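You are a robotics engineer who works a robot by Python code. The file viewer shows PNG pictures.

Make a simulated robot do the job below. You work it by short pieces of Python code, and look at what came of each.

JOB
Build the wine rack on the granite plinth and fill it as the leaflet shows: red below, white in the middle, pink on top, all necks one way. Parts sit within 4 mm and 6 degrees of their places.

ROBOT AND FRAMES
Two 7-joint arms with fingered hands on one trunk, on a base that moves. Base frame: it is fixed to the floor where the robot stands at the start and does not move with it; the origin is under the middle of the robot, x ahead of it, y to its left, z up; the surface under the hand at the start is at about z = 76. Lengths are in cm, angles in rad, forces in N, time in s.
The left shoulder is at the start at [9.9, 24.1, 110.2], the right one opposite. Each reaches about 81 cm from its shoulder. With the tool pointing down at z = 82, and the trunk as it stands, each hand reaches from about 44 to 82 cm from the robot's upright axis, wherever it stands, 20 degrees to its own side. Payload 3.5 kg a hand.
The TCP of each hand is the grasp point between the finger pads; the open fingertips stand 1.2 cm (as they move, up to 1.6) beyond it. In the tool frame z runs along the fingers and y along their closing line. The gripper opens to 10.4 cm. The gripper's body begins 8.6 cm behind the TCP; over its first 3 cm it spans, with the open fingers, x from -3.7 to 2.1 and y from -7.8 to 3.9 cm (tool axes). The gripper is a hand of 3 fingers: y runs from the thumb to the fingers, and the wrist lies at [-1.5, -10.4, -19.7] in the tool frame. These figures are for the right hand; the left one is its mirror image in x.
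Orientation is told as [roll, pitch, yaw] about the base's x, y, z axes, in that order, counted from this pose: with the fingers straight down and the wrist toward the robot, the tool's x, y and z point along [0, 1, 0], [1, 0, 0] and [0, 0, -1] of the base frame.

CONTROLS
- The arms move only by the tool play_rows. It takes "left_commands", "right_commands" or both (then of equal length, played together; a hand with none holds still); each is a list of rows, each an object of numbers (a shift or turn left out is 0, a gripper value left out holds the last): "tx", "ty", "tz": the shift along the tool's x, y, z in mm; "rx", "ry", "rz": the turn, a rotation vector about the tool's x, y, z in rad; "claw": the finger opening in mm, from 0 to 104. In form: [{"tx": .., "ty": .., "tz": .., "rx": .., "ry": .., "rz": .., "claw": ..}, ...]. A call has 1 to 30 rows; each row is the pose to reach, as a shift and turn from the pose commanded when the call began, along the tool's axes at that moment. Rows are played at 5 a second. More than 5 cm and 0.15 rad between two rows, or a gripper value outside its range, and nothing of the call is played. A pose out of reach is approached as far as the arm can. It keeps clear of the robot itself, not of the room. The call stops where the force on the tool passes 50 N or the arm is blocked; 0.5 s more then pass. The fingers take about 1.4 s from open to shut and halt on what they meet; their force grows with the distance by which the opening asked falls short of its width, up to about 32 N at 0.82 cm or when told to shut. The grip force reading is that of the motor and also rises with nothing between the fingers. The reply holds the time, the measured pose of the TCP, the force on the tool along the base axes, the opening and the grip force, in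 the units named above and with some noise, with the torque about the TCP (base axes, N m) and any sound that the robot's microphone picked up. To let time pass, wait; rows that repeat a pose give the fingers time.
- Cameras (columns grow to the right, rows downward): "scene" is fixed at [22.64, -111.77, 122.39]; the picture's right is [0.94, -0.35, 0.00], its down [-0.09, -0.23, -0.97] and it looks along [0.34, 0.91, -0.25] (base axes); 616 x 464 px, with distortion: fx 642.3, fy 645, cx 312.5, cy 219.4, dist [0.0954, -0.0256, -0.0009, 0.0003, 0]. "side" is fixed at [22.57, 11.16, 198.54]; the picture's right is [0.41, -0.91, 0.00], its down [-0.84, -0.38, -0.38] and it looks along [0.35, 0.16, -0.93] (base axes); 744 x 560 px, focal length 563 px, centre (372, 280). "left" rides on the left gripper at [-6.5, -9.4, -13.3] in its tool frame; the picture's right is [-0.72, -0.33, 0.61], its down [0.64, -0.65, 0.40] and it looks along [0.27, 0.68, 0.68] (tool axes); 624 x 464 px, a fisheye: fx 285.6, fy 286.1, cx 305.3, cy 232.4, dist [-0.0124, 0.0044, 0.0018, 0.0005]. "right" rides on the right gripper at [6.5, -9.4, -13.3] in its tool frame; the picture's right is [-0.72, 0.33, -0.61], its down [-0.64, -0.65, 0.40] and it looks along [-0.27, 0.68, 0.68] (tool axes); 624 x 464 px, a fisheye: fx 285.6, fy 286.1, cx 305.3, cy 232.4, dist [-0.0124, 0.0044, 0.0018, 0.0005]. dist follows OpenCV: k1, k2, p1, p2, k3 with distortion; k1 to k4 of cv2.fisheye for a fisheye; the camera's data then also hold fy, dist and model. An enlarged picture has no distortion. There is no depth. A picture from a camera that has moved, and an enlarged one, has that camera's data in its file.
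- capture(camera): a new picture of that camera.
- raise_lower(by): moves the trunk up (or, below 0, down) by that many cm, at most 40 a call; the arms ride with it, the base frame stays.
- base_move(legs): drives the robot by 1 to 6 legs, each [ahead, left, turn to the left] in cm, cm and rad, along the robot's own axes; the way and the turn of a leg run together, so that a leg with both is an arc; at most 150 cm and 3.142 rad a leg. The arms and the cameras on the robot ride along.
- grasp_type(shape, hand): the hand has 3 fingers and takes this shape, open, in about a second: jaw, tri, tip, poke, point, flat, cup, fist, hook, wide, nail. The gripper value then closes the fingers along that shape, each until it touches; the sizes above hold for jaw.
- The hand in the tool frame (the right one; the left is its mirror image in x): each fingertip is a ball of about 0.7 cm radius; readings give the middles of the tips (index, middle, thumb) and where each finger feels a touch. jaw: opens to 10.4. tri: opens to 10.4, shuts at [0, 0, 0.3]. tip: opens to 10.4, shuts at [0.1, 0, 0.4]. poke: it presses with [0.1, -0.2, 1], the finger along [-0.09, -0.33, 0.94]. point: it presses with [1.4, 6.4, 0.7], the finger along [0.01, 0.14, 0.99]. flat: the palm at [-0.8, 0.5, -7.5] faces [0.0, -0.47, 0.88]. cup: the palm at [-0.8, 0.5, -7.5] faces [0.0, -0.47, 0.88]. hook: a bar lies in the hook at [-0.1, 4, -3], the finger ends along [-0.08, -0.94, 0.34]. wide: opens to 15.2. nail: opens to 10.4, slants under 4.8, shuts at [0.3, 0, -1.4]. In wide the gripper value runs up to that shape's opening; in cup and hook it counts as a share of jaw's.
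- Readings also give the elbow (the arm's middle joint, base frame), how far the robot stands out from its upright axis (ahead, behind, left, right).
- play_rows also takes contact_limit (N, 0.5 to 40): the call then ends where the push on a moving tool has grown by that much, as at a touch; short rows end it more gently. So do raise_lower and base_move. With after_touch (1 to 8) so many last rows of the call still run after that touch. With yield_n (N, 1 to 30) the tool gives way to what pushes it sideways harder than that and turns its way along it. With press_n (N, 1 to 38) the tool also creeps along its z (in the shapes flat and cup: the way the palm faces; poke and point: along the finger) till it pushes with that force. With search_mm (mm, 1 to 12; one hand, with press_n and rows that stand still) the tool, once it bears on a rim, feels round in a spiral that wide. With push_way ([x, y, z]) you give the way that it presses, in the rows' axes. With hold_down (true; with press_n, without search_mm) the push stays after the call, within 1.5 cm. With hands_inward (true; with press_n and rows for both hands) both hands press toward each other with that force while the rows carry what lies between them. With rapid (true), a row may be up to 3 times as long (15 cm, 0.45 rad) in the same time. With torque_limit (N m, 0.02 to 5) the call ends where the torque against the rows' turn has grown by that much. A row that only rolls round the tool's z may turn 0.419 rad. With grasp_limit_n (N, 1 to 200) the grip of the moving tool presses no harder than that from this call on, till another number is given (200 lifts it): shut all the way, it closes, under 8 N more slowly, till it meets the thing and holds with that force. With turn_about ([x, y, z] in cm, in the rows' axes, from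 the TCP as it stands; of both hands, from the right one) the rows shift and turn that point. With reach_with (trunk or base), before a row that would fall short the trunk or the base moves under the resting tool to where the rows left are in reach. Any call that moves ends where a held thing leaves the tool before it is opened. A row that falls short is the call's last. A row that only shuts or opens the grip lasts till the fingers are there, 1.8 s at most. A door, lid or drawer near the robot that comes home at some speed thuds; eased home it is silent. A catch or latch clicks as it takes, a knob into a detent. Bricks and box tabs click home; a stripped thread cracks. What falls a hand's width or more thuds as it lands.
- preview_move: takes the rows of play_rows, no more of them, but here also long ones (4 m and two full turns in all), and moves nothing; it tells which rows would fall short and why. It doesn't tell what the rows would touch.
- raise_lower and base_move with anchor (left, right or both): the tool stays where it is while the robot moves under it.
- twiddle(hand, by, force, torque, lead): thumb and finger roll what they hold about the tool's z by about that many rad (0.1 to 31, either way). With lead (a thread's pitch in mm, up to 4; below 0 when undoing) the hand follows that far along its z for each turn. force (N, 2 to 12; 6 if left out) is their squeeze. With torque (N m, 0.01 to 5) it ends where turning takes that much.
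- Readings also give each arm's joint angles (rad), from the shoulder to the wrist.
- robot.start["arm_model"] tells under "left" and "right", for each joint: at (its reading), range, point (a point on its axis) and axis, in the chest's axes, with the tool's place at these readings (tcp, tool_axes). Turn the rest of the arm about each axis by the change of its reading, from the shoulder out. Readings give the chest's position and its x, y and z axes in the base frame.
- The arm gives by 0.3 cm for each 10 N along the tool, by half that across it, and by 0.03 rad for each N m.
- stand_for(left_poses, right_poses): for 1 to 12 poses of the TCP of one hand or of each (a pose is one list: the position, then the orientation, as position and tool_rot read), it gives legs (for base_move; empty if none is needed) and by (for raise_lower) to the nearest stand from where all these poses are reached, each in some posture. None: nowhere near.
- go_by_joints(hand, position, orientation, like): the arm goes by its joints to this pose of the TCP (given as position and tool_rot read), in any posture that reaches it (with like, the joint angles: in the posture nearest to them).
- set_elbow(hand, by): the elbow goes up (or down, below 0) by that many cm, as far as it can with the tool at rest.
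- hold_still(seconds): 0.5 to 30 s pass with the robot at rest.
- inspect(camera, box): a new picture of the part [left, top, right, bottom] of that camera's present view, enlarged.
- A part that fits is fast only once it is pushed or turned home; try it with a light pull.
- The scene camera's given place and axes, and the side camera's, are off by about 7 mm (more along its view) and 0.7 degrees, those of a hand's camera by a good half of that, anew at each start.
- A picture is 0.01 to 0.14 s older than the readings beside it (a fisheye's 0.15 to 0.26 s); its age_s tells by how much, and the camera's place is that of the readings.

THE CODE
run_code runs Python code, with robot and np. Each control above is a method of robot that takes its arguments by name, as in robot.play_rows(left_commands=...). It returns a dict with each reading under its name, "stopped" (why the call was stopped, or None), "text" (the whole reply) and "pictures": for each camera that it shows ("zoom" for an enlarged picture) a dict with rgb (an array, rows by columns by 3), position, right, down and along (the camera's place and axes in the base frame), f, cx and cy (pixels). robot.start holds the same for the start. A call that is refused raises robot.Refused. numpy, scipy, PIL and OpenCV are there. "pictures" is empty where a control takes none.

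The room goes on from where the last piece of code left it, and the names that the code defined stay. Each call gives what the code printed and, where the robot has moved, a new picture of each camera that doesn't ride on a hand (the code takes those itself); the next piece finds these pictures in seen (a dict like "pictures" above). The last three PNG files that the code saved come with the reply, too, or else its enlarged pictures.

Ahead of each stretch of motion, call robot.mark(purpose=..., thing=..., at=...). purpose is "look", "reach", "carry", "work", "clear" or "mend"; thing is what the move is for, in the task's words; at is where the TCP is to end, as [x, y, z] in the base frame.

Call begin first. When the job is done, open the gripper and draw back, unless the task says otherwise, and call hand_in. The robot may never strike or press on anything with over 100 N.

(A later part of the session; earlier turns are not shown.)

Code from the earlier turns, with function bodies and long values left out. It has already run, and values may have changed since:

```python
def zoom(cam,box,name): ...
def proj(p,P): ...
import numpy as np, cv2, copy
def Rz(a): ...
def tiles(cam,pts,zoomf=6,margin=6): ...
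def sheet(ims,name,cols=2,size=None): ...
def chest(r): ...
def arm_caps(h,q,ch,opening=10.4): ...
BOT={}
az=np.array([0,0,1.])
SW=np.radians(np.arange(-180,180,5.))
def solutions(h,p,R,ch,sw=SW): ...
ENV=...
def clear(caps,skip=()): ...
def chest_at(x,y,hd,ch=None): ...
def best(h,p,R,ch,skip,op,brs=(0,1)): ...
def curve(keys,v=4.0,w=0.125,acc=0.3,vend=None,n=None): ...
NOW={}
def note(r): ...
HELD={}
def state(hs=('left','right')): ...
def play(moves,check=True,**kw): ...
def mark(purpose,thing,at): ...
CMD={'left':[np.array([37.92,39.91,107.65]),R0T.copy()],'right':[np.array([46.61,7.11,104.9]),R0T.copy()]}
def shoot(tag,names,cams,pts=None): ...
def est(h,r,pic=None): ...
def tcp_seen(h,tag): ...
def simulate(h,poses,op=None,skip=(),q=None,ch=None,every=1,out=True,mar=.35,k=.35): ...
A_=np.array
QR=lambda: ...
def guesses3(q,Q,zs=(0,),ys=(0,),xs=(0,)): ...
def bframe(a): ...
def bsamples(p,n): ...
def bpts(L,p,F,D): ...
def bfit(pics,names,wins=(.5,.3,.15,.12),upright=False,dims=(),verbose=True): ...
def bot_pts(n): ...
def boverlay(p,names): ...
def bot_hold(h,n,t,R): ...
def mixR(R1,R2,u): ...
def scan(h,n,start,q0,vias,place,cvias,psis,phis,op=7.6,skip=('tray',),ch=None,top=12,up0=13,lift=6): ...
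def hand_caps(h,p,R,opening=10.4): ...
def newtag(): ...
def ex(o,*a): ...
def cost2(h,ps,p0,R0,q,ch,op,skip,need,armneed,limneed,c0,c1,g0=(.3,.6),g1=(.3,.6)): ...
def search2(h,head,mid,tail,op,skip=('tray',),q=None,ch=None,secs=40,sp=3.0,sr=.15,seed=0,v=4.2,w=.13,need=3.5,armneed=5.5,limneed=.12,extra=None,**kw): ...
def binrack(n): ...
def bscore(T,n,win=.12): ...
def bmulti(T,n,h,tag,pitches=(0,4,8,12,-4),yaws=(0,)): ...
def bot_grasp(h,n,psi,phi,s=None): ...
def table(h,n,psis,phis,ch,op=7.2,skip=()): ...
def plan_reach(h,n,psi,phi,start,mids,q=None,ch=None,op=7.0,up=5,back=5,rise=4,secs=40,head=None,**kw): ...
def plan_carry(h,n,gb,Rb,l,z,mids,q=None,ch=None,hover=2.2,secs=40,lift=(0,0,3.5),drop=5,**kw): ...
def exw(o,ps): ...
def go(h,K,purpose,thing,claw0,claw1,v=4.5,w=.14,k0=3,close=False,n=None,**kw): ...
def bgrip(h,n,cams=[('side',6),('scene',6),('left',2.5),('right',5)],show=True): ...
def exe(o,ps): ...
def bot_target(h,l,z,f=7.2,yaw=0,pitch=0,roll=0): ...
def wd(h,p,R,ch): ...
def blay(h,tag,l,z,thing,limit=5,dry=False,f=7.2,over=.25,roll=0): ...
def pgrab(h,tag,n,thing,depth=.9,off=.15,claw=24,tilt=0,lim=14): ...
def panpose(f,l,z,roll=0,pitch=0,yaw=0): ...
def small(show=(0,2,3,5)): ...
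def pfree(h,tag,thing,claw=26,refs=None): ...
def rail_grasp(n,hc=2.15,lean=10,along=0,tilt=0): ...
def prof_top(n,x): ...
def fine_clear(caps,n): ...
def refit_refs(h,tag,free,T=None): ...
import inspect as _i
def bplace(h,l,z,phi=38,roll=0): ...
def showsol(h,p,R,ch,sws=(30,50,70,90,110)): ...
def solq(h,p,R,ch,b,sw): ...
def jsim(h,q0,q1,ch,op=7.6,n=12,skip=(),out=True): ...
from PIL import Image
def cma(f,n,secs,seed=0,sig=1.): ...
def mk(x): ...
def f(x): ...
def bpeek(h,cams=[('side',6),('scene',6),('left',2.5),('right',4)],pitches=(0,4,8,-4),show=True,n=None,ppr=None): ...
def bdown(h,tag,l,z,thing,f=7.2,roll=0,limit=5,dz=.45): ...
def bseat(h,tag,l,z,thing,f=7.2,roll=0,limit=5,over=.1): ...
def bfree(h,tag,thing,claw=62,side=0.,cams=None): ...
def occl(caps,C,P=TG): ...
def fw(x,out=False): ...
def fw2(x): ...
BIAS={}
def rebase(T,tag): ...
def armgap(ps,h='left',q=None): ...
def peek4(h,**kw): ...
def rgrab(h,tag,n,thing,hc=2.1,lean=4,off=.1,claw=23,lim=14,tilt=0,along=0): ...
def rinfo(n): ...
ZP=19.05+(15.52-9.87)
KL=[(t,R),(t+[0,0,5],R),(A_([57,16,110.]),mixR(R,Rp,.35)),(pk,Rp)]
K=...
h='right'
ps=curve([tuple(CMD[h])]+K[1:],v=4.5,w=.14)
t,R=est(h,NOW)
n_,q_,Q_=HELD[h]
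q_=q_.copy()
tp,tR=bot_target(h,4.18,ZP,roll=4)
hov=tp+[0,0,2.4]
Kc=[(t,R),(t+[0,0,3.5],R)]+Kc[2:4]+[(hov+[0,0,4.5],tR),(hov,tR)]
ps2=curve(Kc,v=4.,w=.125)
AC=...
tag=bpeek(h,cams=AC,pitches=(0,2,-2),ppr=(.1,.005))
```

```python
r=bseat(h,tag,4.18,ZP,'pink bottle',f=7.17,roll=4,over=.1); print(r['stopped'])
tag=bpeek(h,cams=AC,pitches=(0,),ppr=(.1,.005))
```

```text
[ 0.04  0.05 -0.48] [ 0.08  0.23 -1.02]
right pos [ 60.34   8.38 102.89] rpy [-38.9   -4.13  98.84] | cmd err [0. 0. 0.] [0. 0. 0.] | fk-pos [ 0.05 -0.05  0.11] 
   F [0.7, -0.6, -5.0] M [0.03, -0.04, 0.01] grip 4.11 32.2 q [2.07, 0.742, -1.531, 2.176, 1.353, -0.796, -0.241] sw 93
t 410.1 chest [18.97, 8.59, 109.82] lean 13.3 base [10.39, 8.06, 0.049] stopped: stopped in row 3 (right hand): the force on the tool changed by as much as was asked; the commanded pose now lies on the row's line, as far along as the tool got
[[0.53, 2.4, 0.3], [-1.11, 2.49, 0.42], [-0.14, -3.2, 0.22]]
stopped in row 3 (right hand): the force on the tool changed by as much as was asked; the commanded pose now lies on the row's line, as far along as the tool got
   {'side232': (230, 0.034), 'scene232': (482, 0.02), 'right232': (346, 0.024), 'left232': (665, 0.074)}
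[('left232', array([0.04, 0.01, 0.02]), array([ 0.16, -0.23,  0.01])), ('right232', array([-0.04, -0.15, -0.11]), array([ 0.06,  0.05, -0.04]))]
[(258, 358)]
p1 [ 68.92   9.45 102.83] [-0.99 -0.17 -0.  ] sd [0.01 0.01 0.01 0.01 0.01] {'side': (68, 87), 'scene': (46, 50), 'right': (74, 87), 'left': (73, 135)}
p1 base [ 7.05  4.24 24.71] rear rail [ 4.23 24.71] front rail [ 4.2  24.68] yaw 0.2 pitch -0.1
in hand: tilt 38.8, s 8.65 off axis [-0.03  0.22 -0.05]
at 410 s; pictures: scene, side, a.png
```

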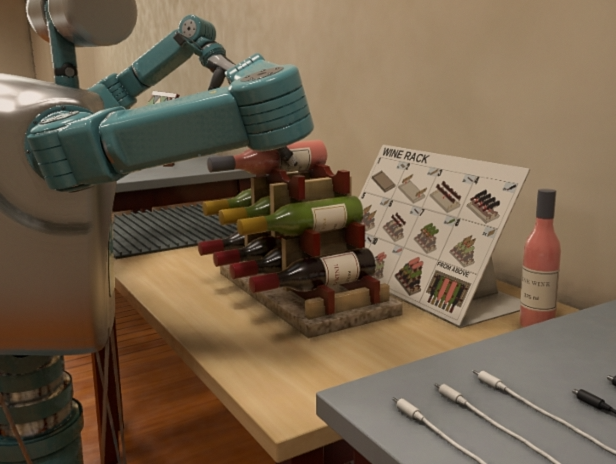

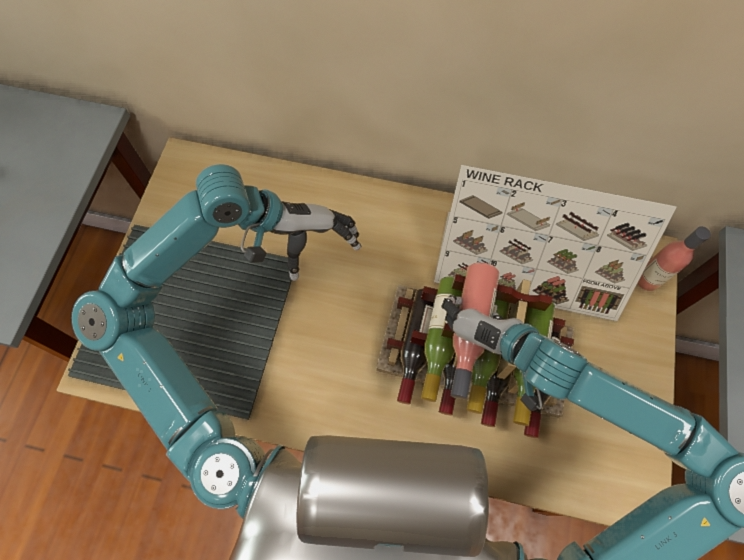

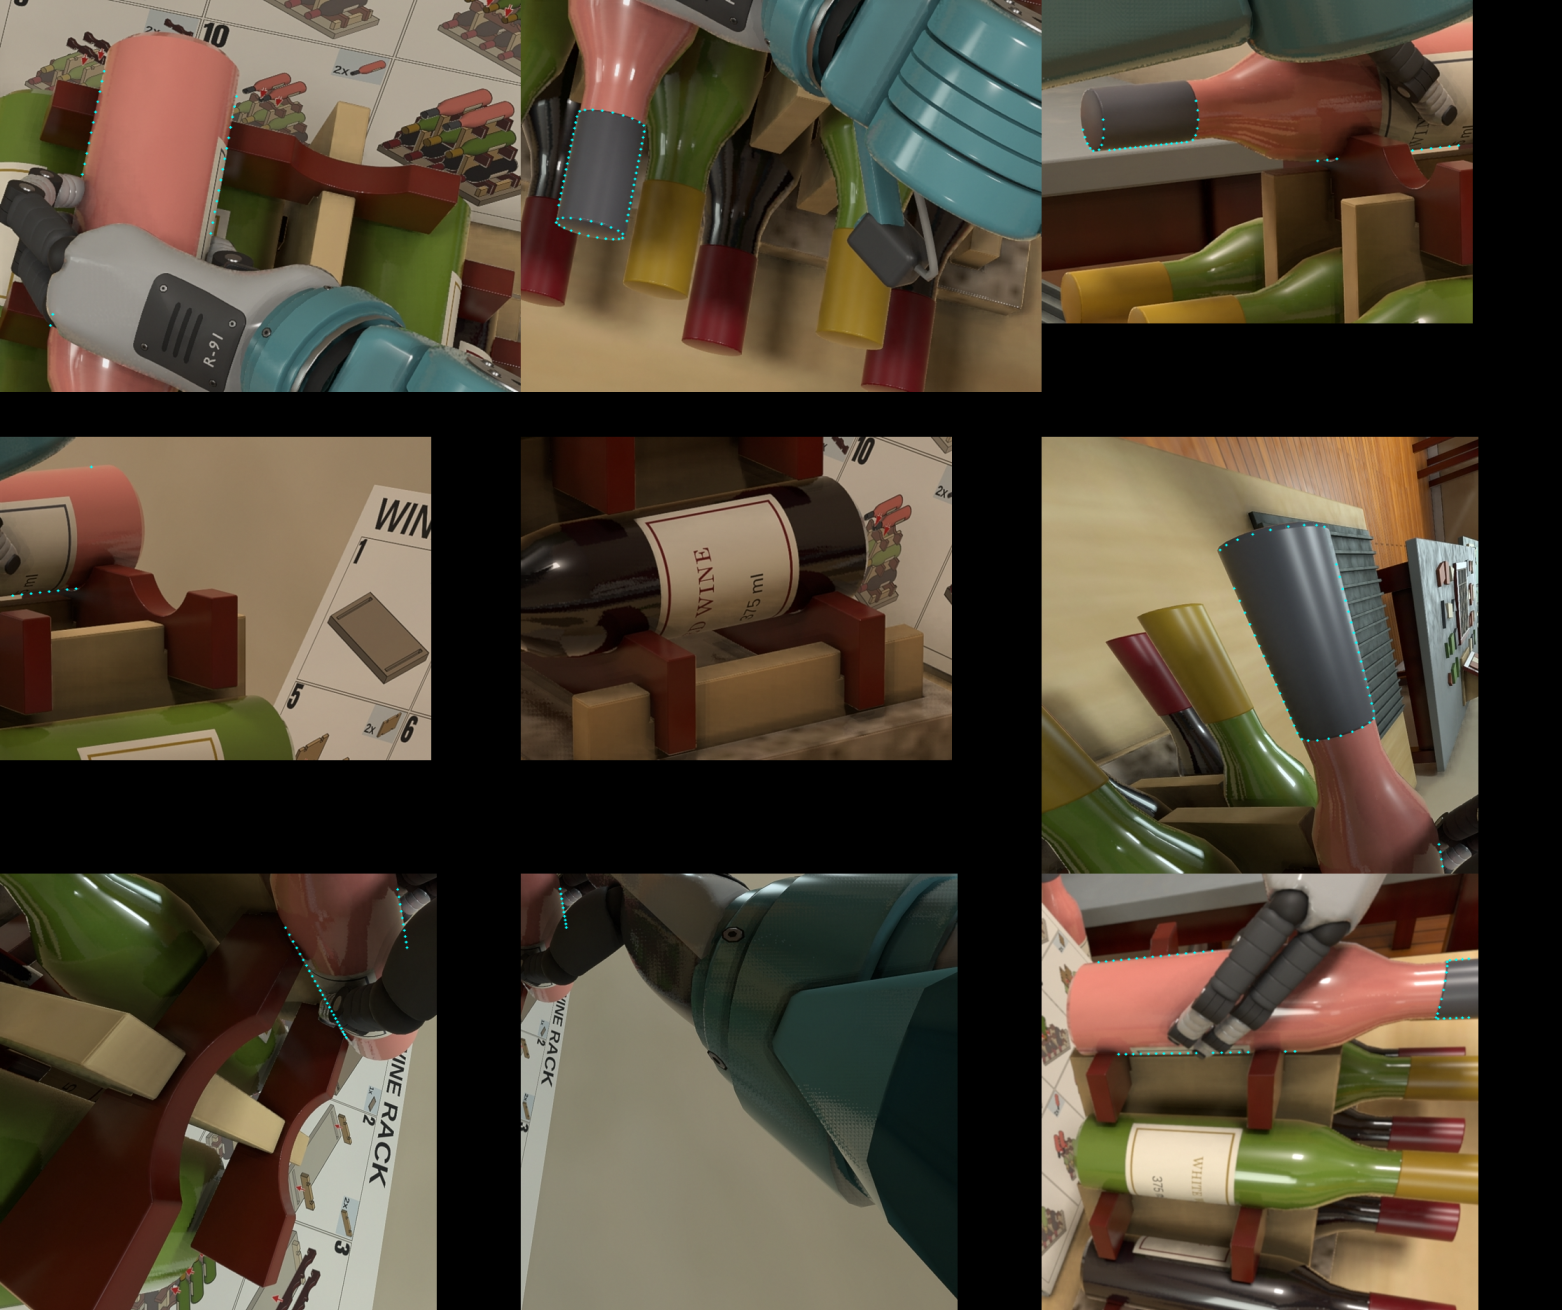

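```python
t,R=tcp_seen(h,tag); CMD[h]=[t,R]; tp=t+QR()@A_([.16,-.02,0])
mark('carry','pink bottle',tp); r=play({h:([(tp,R)],0)},contact_limit=6); state([h])
tag=bpeek(h,cams=AC,pitches=(0,),ppr=(.1,.005),show=False)
```

```text
right pos [ 60.47   8.33 103.04] rpy [-38.9   -4.07  98.95] | cmd err [-0.05  0.14  0.16] [-0.11 -0.05  0.12] | fk-pos [-0.06  0.02 -0.07] 
   F [-1.4, -0.1, -4.4] M [0.03, -0.06, 0.03] grip 4.08 32.2 q [2.068, 0.742, -1.531, 2.173, 1.358, -0.794, -0.25] sw 93
t 410.9 chest [18.95, 8.6, 109.83] lean 13.3 base [10.39, 8.06, 0.049] stopped: None
   {'side233': (224, 0.032), 'scene233': (480, 0.02), 'right233': (326, 0.02), 'left233': (620, 0.067)}
[('left233', array([-0.04, -0.03,  0.09]), array([ 0.24, -0.26,  0.04])), ('right233', array([-0.04, -0.19, -0.16]), array([ 0.05, -0.02, -0.09]))]
[(289, 352)]
p1 [ 68.96   9.37 102.84] [-0.99 -0.17 -0.  ] sd [0.01 0.01 0.01 0.01 0.01] {'side': (74, 88), 'scene': (48, 50), 'right': (77, 85), 'left': (90, 130)}
p1 base [ 7.09  4.16 24.72] rear rail [ 4.16 24.72] front rail [ 4.17 24.71] yaw -0.1 pitch -0.1
in hand: tilt 38.9, s 8.62 off axis [-0.02  0.26 -0.03]
at 411 s; pictures: scene, side, 2249_zoom.png, 2251_zoom.png, 2252_zoom.png
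```

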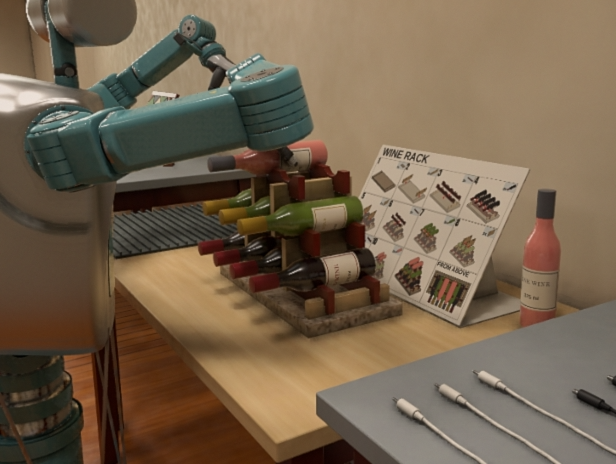

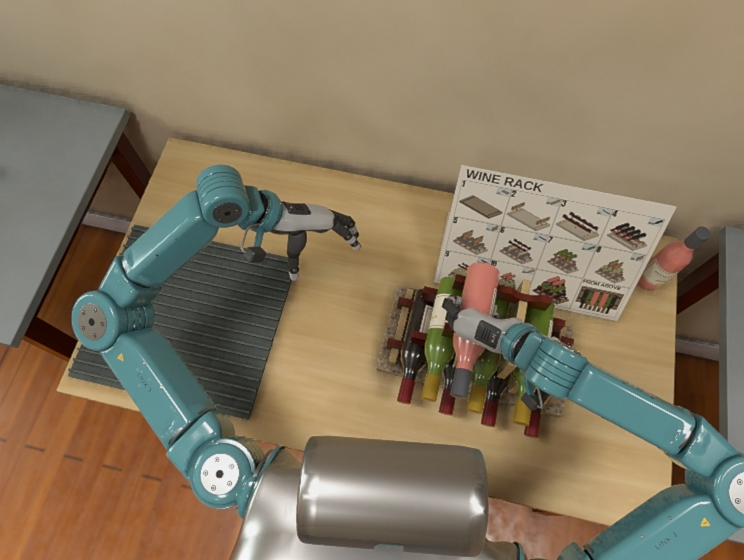

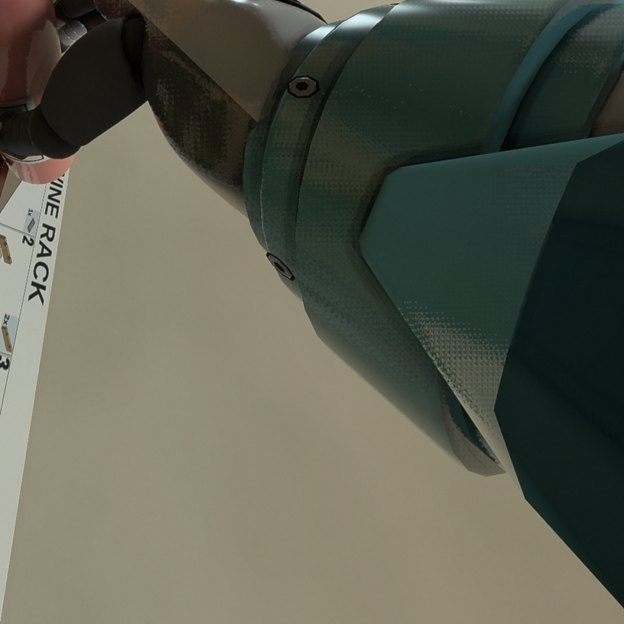

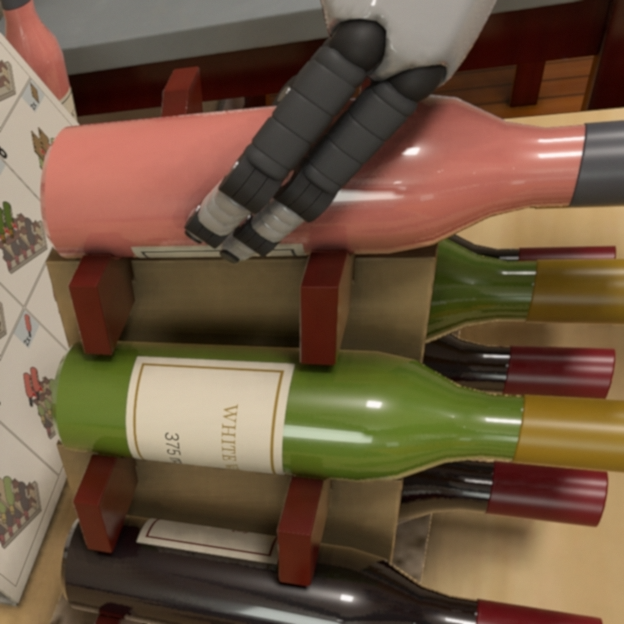

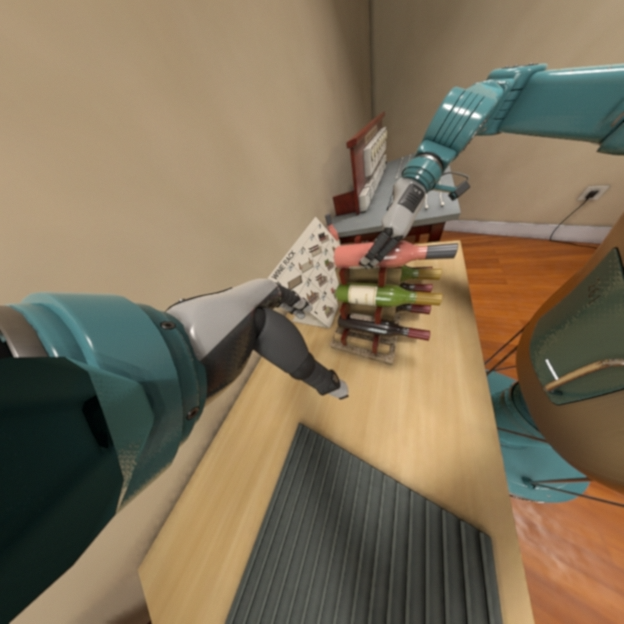

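```python
t,R=tcp_seen(h,tag); CMD[h]=[t,R]; tp=t+QR()@A_([.12,0,0.01])
mark('carry','pink bottle',tp); r=play({h:([(tp,R)],0)},contact_limit=6); state([h])
tag=bpeek(h,cams=AC,pitches=(0,),ppr=(.1,.005),show=True)
```

```text
right pos [ 60.53   8.6  103.06] rpy [-38.9   -4.01  98.95] | cmd err [-0.01  0.39  0.17] [-0.15  0.03  0.01] | fk-pos [ 0.05 -0.18 -0.05] 
   F [-1.3, -0.2, -2.5] M [0.01, -0.04, -0.02] grip 4.08 32.0 q [2.068, 0.738, -1.531, 2.166, 1.36, -0.794, -0.255] sw 93
t 411.6 chest [18.95, 8.6, 109.83] lean 13.3 base [10.39, 8.06, 0.049] stopped: None
   {'side234': (225, 0.034), 'scene234': (475, 0.021), 'right234': (323, 0.023), 'left234': (653, 0.073)}
[('left234', array([-0.1 , -0.04,  0.08]), array([ 0.24, -0.37,  0.04])), ('right234', array([-0.02, -0.22, -0.13]), array([-0.01, -0.07, -0.02]))]
[(272, 356)]
p1 [ 69.11   9.38 102.83] [-0.99 -0.16 -0.  ] sd [0.01 0.01 0.01 0.01 0.01] {'side': (70, 88), 'scene': (48, 50), 'right': (69, 85), 'left': (84, 133)}
p1 base [ 7.23  4.14 24.72] rear rail [ 4.16 24.72] front rail [ 4.21 24.7 ] yaw -0.3 pitch -0.1
in hand: tilt 38.9, s 8.63 off axis [-0.03  0.26 -0.04]
at 412 s; pictures: scene, side, a.png
```

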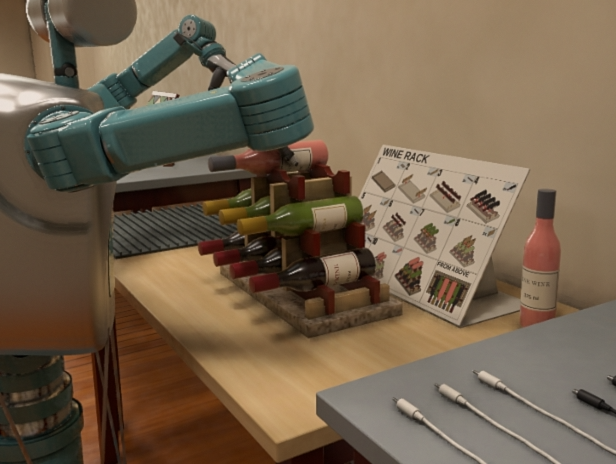

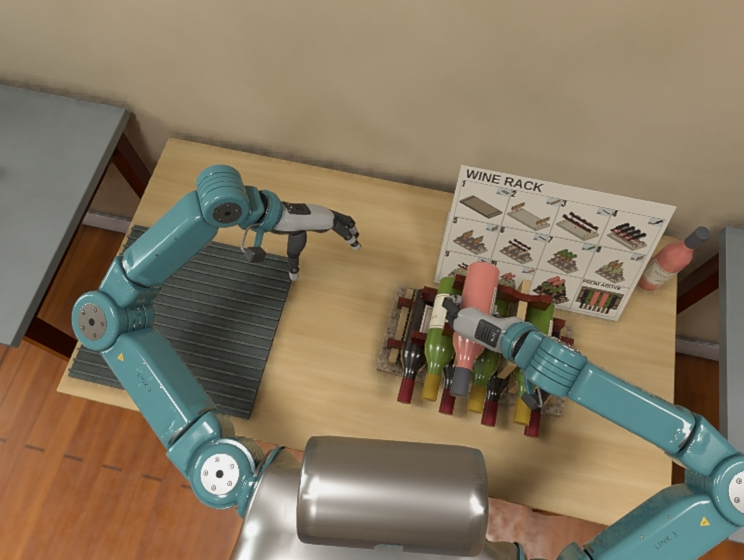

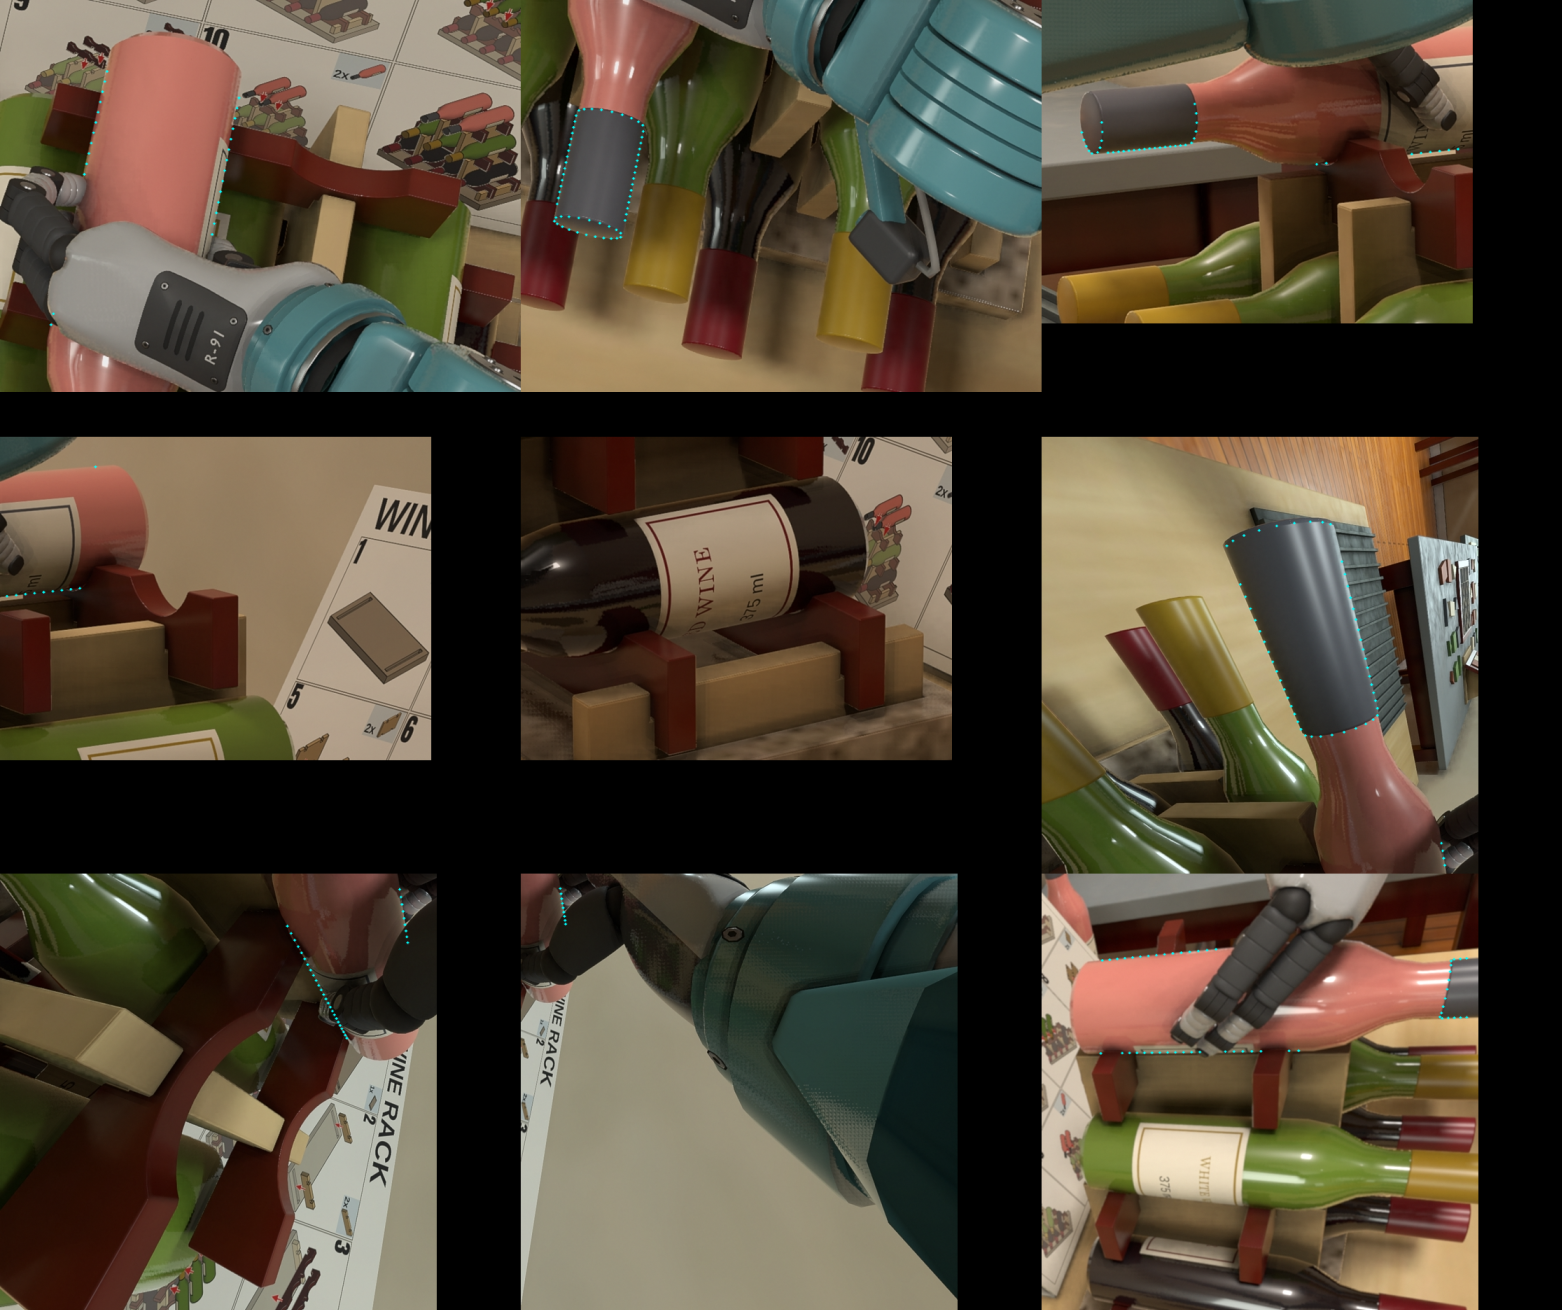

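```python
tag=bfree(h,tag,'pink bottle',76,cams=AC); tagR=tag
b0=dict(BOT['p2']); tg=newtag(); T=shoot(tg,[],[('side',6),('scene',6)],pts=bot_pts('p2')); rebase(T,tg); bfit(T,['p2'],wins=(.4,.25,.15),upright=True); print(BOT['p2']['p']-b0['p'])
sheet([boverlay(p,['p2']) for p in T][:6],'b.png',3,size=.7)
ch=chest(NOW); print(ch, {k:v for k,v in NOW.items() if 'base' in k or 'stand' in k or 'out' in k})
print('here'); table('right','p2',[30,40,50,60],[35,41],ch,op=7.6)
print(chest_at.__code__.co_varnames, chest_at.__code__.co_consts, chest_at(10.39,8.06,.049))
```

```text
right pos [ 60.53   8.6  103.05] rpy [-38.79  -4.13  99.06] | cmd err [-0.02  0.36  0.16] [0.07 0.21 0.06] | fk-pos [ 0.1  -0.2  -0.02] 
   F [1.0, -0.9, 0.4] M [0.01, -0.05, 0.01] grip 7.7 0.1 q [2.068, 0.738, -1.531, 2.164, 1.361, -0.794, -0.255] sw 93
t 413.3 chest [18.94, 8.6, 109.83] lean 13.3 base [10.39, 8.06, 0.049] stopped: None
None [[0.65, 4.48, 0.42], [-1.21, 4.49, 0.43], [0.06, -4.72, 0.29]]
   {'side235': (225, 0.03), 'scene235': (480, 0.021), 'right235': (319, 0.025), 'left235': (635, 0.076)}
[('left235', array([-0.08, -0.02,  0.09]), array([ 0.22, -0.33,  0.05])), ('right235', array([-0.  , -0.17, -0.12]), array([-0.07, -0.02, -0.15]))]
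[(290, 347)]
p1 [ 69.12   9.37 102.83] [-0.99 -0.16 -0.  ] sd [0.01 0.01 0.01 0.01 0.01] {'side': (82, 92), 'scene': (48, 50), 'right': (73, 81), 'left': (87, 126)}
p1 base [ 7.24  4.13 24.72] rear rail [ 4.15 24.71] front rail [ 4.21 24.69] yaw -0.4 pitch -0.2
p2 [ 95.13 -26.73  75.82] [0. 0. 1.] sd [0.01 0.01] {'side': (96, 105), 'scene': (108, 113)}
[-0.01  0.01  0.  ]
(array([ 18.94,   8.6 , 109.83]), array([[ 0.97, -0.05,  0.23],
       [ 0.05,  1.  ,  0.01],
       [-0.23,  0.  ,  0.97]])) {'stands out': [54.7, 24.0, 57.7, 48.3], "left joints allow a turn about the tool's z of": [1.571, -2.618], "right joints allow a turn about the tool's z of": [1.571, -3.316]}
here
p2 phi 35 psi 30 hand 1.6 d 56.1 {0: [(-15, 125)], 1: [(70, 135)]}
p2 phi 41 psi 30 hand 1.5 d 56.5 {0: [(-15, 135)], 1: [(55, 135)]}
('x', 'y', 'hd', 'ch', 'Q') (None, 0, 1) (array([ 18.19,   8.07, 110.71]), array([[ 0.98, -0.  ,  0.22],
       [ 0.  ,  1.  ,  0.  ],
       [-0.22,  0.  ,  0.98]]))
at 416 s; pictures: scene, side, a.png, b.png
```

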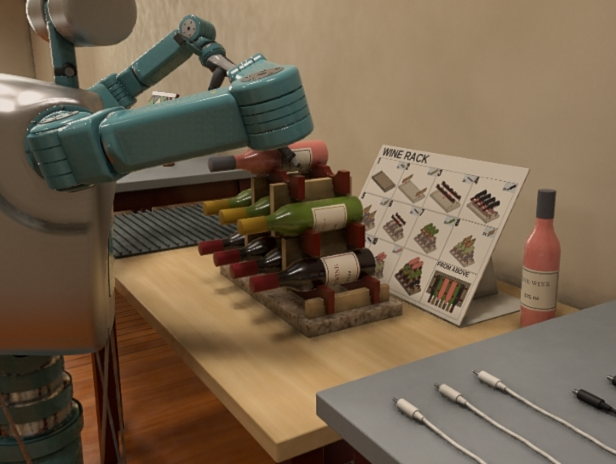

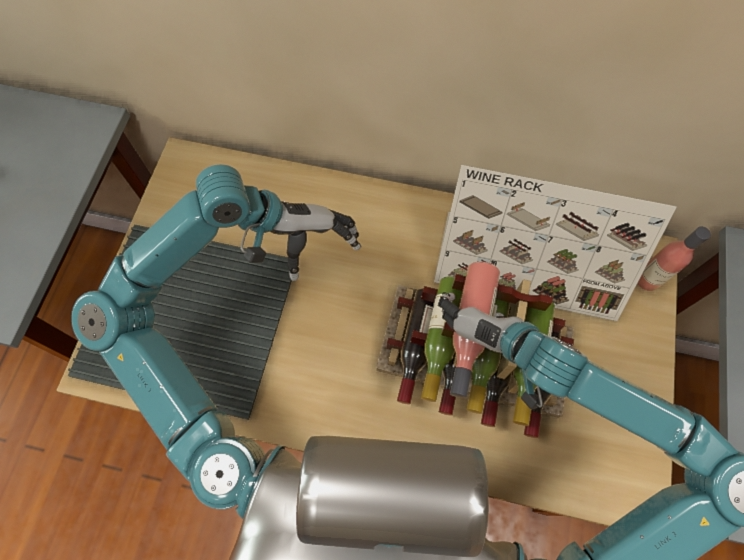

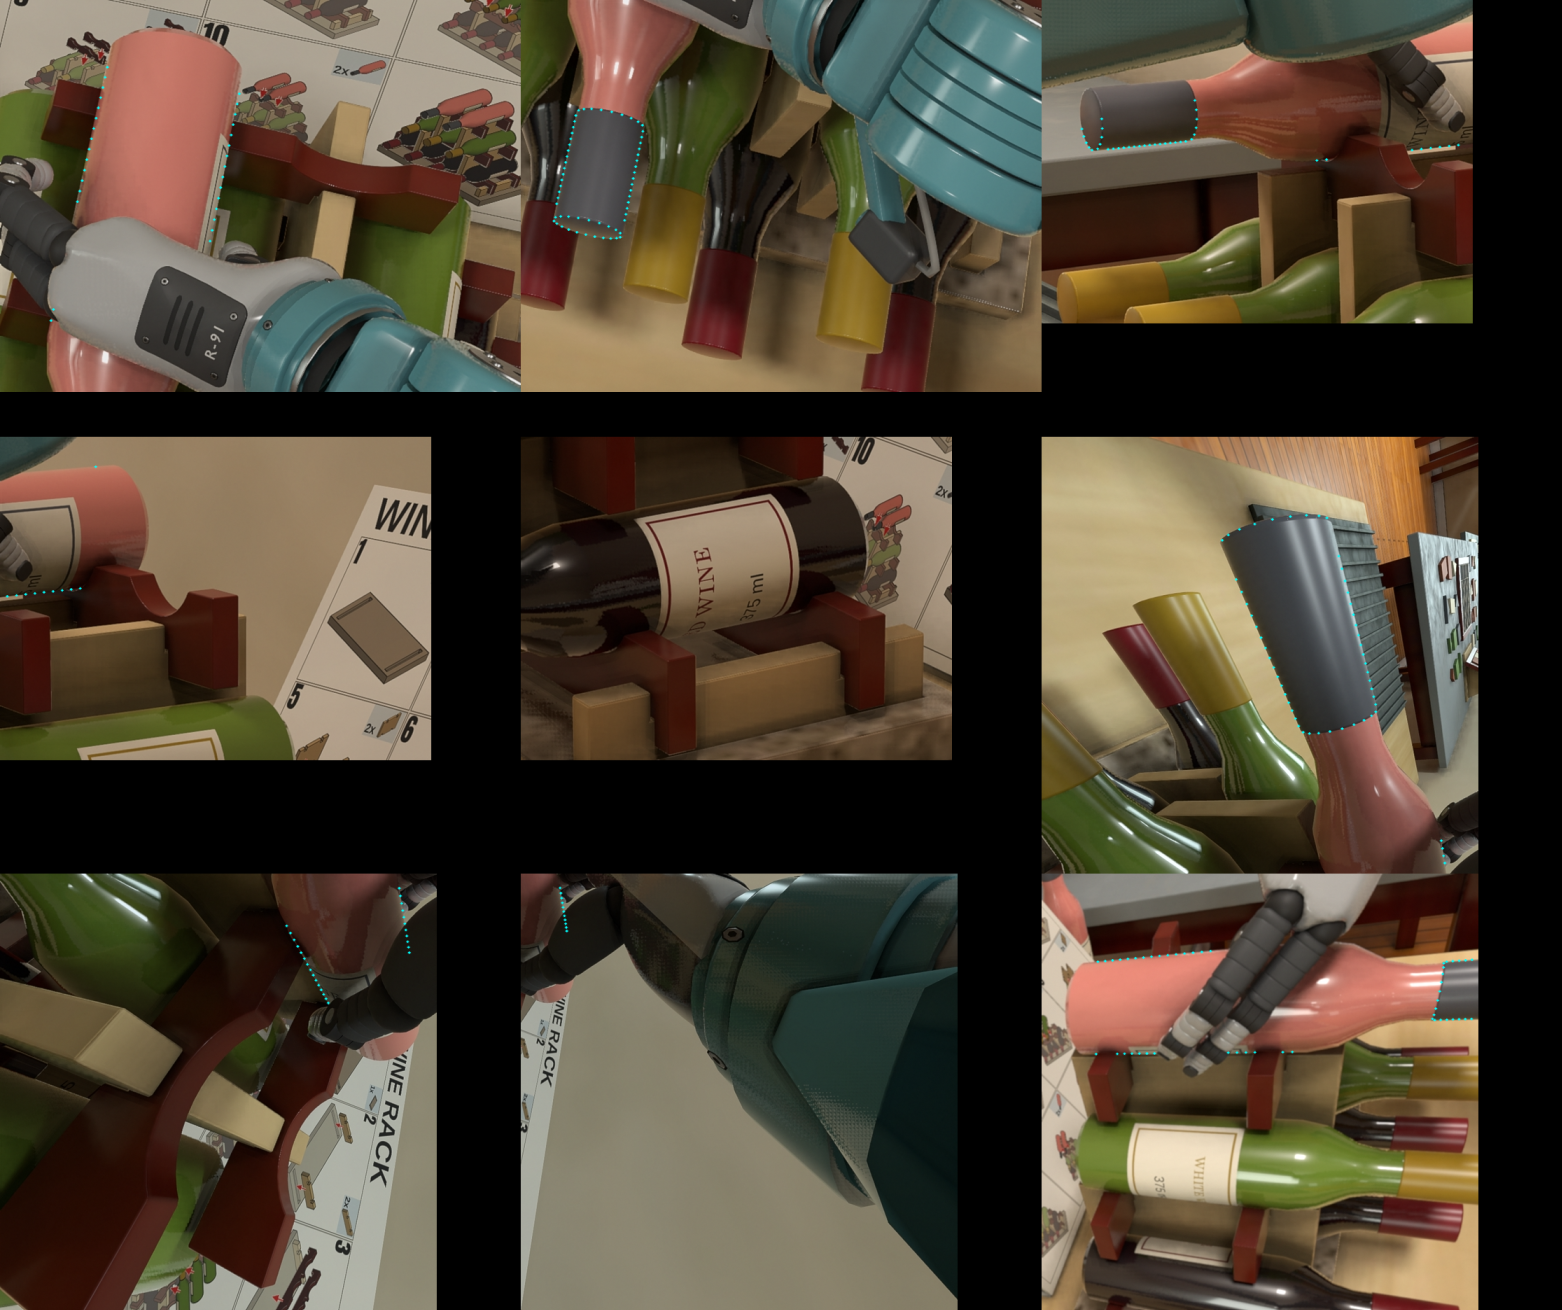

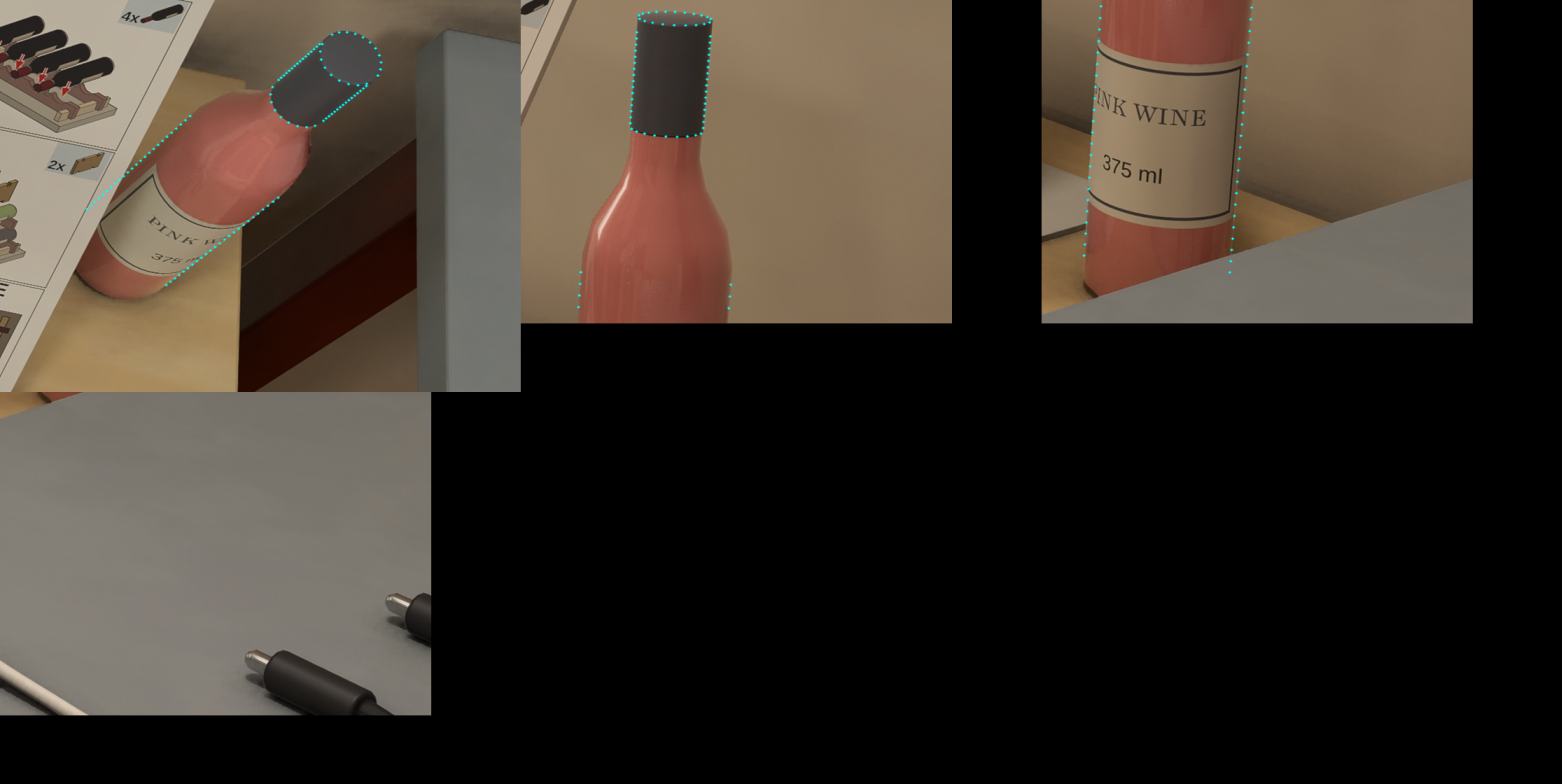

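```python
B0=A_([10.39,8.06,.049])
def ch_at(x,y,hd):
    Q=Rz(hd-B0[2]); return (A_([x,y,0])+Q@(ch[0]-[B0[0],B0[1],0]),Q@ch[1])
def gap(x,y): return (A_([63.62,25.58])-[x,y])@A_([.9815,.1914])-34.05-16
for st in[(10.4,8.06,.25),(12,2,.2),(13,-2,.17),(13,-2,.28),(14,-6,.2),(14,-6,.3),(15,-10,.2),(15,-10,.3)]:
    c2=ch_at(*st); out=[]
    for psi in(45,55,65,75):
        gb,Rb=bot_grasp(h,'p2',psi,38); s=solutions(h,gb,Rb,c2); out.append((psi,round(float(s['d']),1) if s else None))
    tp,tR=bplace(h,-4.34,ZP,38,10); b=best(h,tp,tR,c2,(),5.4,brs=(0,)); s=solutions(h,tp,tR,c2); i=int(np.argmin(abs(np.degrees(SW)-85)))
    print(st,'gap %.1f'%gap(*st[:2]),out,'put',b[1:],np.round(s['q'][0,i],2))
for psi in(45,55,65,75):
    gb,Rb=bot_grasp(h,'p2',psi,38); print(psi,clear(hand_caps(h,gb,Rb,7.8),('p2',)),np.round(gb+Rb@A_([-1.5,-10.4,-19.7]),1))
```

```text
(10.4, 8.06, 0.25) gap 5.5 [(45, 54.6), (55, 56.7), (65, None), (75, None)] put (np.float64(27.929099365871192), {0: [(15, 90)]}) [ 2.22  1.44 -1.69  2.34  1.75 -0.71 -0.71]
(12, 2, 0.2) gap 5.1 [(45, 52.2), (55, 53.9), (65, 56.3), (75, None)] put (np.float64(27.56833504675494), {0: [(15, 115)]}) [ 1.94  1.14 -1.39  2.36  1.43 -0.77 -0.33]
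(13, -2, 0.17) gap 4.9 [(45, 51.0), (55, 52.6), (65, 54.7), (75, 57.4)] put (np.float64(28.245795785748207), {0: [(15, 130)]}) [ 1.9   0.94 -1.36  2.33  1.27 -0.84 -0.15]
(13, -2, 0.28) gap 4.9 [(45, 49.1), (55, 50.8), (65, 53.0), (75, 55.8)] put (np.float64(25.652234910458727), {}) [ 1.93  1.12 -1.37  2.43  1.28 -0.85 -0.11]
(14, -6, 0.2) gap 4.7 [(45, 49.1), (55, 50.4), (65, 52.4), (75, 54.9)] put (np.float64(28.090014765854807), {0: [(20, 135)]}) [ 1.88  0.83 -1.34  2.34  1.15 -0.92  0.01]
(14, -6, 0.3) gap 4.7 [(45, 47.3), (55, 48.7), (65, 50.8), (75, 53.4)] put (np.float64(25.645271882531866), {}) [ 1.9   0.99 -1.34  2.43  1.15 -0.94  0.05]
(15, -10, 0.2) gap 4.5 [(45, 48.0), (55, 49.0), (65, 50.8), (75, 53.2)] put (np.float64(29.232975313741896), {0: [(15, 140)]}) [ 1.87  0.66 -1.33  2.29  1.05 -1.    0.11]
(15, -10, 0.3) gap 4.5 [(45, 46.0), (55, 47.2), (65, 49.1), (75, 51.5)] put (np.float64(26.727024021468733), {0: [(25, 135)]}) [ 1.88  0.81 -1.32  2.39  1.05 -1.03  0.16]
45 (2.7, 'leaflet') [ 76.1 -31.   95.5]
55 (3.1, 'leaflet') [ 77.2 -34.2  95.5]
65 (3.6, 'leaflet') [ 78.8 -37.2  95.5]
75 (4.1, 'leaflet') [ 80.8 -39.9  95.5]
at 416 s; pictures: none, as the robot has not moved
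```

```python
for st in[(13,-4,.05),(13,-4,.11),(14,-7,.05),(14,-7,.11),(14.5,-10,.05),(14.5,-10,.11)]:
    c2=ch_at(*st); out=[]
    for psi in(45,50,55,60,65):
        gb,Rb=bot_grasp(h,'p2',psi,38); s=solutions(h,gb,Rb,c2); out.append((psi,round(float(s['d']),1) if s else None))
    tp,tR=bplace(h,-4.34,ZP,38,10); b=best(h,tp,tR,c2,(),5.4,brs=(0,)); s=solutions(h,tp,tR,c2); i=int(np.argmin(abs(np.degrees(SW)-85)))
    print(st,'gap %.1f'%gap(*st[:2]),out,'put',b[1:],np.round(s['q'][0,i],2))
t,R=CMD[h]; tl,Rl=est('left',NOW)
def ride(p,R,st): Q=Rz(st[2]-B0[2]); return A_([st[0],st[1],0])+Q@(p-[B0[0],B0[1],0]),Q@R
st=(14,-7,.08); print('left hand after',ride(tl,Rl,st)[0],clear(arm_caps('left',np.array(NOW['left_joint angles']),ch_at(*st),10.4)))
```

```text
(13, -4, 0.05) gap 5.3 [(45, 53.2), (50, 53.8), (55, 54.6), (60, 55.5), (65, 56.5)] put (np.float64(31.918864690221113), {0: [(10, 145)]}) [ 1.87  0.67 -1.36  2.18  1.23 -0.84 -0.16]
(13, -4, 0.11) gap 5.3 [(45, 52.0), (50, 52.6), (55, 53.3), (60, 54.3), (65, 55.3)] put (np.float64(30.406666796567016), {0: [(15, 140)]}) [ 1.88  0.77 -1.35  2.24  1.22 -0.86 -0.12]
(14, -7, 0.05) gap 4.9 [(45, 52.2), (50, 52.6), (55, 53.3), (60, 54.1), (65, 55.1)] put (np.float64(32.320306917684796), {0: [(10, 150)]}) [ 1.87  0.57 -1.35  2.17  1.15 -0.89 -0.06]
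(14, -7, 0.11) gap 4.9 [(45, 50.8), (50, 51.3), (55, 52.0), (60, 52.9), (65, 53.9)] put (np.float64(30.799497822845872), {0: [(15, 145)]}) [ 1.87  0.65 -1.35  2.23  1.14 -0.91 -0.02]
(14.5, -10, 0.05) gap 5.0 [(45, 51.7), (50, 52.1), (55, 52.7), (60, 53.4), (65, 54.3)] put (np.float64(33.42309981289205), {0: [(10, 150)]}) [ 1.87  0.46 -1.35  2.12  1.09 -0.93 -0.  ]
(14.5, -10, 0.11) gap 5.0 [(45, 50.4), (50, 50.8), (55, 51.4), (60, 52.1), (65, 53.1)] put (np.float64(31.905899449583092), {0: [(10, 150)]}) [ 1.87  0.54 -1.35  2.18  1.07 -0.95  0.04]
left hand after [ 58.86  21.28 110.  ] (7.6, 'p1')
at 416 s; pictures: none, as the robot has not moved
```

```python
t,R=CMD[h]; KL=[(t,R),(t+[0,0,5],R),(t+[1,-3,9.5],R)]; ps=curve(KL,v=3.5); ql=simulate(h,ps,7.7,out=False); print(simulate.W)
for u in(0,.5,1):
    s_=B0+u*(A_([13.7,-6,.12])-B0); c2=ch_at(*s_); print(clear(arm_caps(h,ql,c2,7.7)),clear(arm_caps('left',np.array(NOW['left_joint angles']),c2,10.4)))
mark('clear','pink bottle',ps[-1][0]); r=play({h:(ps,76)}); state([h])
if r['stopped'] is None:
    mark('reach','pink bottle',ride(ps[-1][0],R,(13.7,-6,.12))[0]); r=robot.base_move(legs=[[2.1,-14.3,.07]]); note(r); print(r['stopped'])
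    for hh in('left','right'): CMD[hh]=list(est(hh,NOW))
    state(['left','right']); ch=chest(NOW)
```

```text
{'arm': (12.5, 'p1'), 'hand': (0.6, 'p1'), 'held': (99, ''), 'short': 0, 'lim': 0.35, 'sw': 88, 'n': 7}
(5.7, 'p1') (19.2, 'shortA')
(6.2, 'p1') (14.6, 'shortA')
(9.3, 'p1') (10.2, 'p1')
right pos [ 61.65   5.49 112.37] rpy [-38.79  -4.01  99.06] | cmd err [0.04 0.24 0.  ] [-0.02  0.06  0.19] | fk-pos [-0.02 -0.04  0.03] 
   F [-0.5, 1.0, 0.3] M [0.02, 0.0, -0.01] grip 7.7 0.0 q [2.203, 0.773, -1.398, 1.997, 1.73, -0.937, -0.511] sw 88
t 417.3 chest [18.86, 8.64, 109.89] lean 13.2 base [10.39, 8.06, 0.049] stopped: None
None
left pos [ 57.3   24.29 110.05] rpy [-19.94   0.   -30.77] | cmd err [-0.03  0.04  0.03] [ 0.02  0.01 -0.02] | fk-pos [ 0.05 -0.06 -0.05] 
   F [0.1, -0.4, -0.8] M [0.01, 0.02, 0.03] grip 9.49 0.0 q [1.957, 1.159, -1.126, 1.81, 2.033, -1.435, 0.236] sw 69
right pos [ 64.99  -4.75 112.43] rpy [-38.85  -4.13 103.13] | cmd err [-0.04  0.07 -0.01] [0.08 0.03 0.02] | fk-pos [ 0.07 -0.12  0.01] 
   F [-0.5, -0.2, 0.1] M [-0.02, 0.0, 0.01] grip 7.7 0.2 q [2.203, 0.773, -1.398, 1.997, 1.728, -0.939, -0.51] sw 88
t 419.1 chest [22.14, -4.73, 109.94] lean 13.2 base [14.19, -5.77, 0.13] stopped: None
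at 419 s; pictures: scene, side
```

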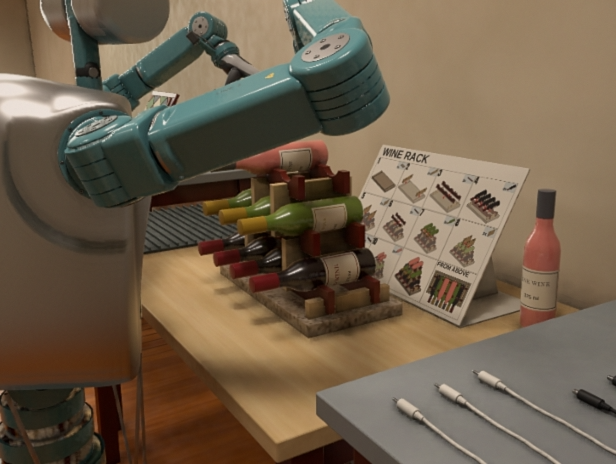

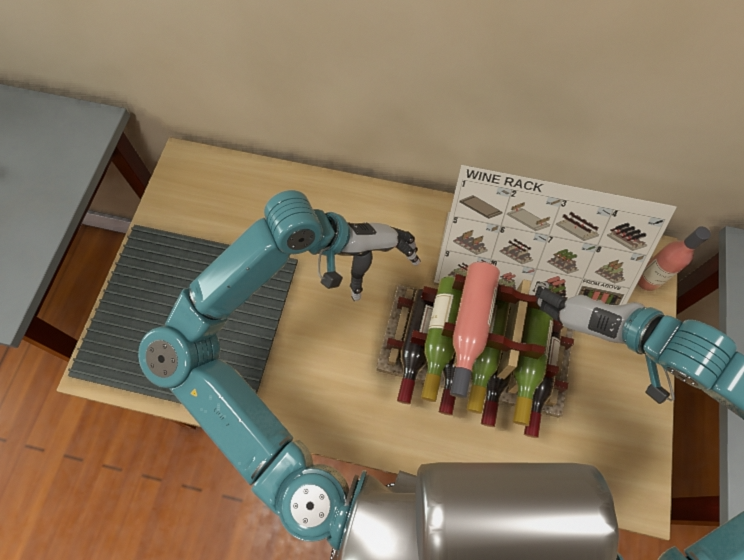

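```python
import cv2
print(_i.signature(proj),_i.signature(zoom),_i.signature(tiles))
def boxpts(n,k=30):
    c,Rb_,hw=ENV[n]; P=[]
    for a in range(3):
        for s1 in(-1,1):
            for s2 in(-1,1):
                L=np.zeros((k,3)); L[:,a]=np.linspace(-1,1,k); L[:,(a+1)%3]=s1; L[:,(a+2)%3]=s2; P.append(c+(L*hw)@Rb_.T)
    return np.vstack(P)
ims=[]
for cam in('right','left'):
    c=robot.capture(camera=cam)['pictures'][cam]; im=cv2.resize(c['rgb'],None,fx=1.25,fy=1.25).copy(); Rc=np.stack([c['right'],c['down'],c['along']],1)
    for n,col in(('leaflet',(0,255,255)),('tableR',(255,255,0)),('stand',(255,0,255))):
        X=(boxpts(n,60)-c['position'])@Rc; th=np.arctan2(np.linalg.norm(X[:,:2],axis=1),X[:,2]); d=th*(1-.0124*th**2+.0044*th**4+.0018*th**6+.0005*th**8); u=X[:,:2]/np.linalg.norm(X[:,:2],axis=1,keepdims=True)*d[:,None]*[285.6,286.1]+[305.3,232.4]
        for (a,b),t_ in zip(u*1.25,th):
            if t_<1.3: cv2.circle(im,(int(a),int(b)),1,col,-1)
    ims.append(im)
Image.fromarray(np.hstack(ims)).save('a.png')
```

```text
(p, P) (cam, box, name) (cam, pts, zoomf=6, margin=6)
at 421 s; pictures: a.png
```

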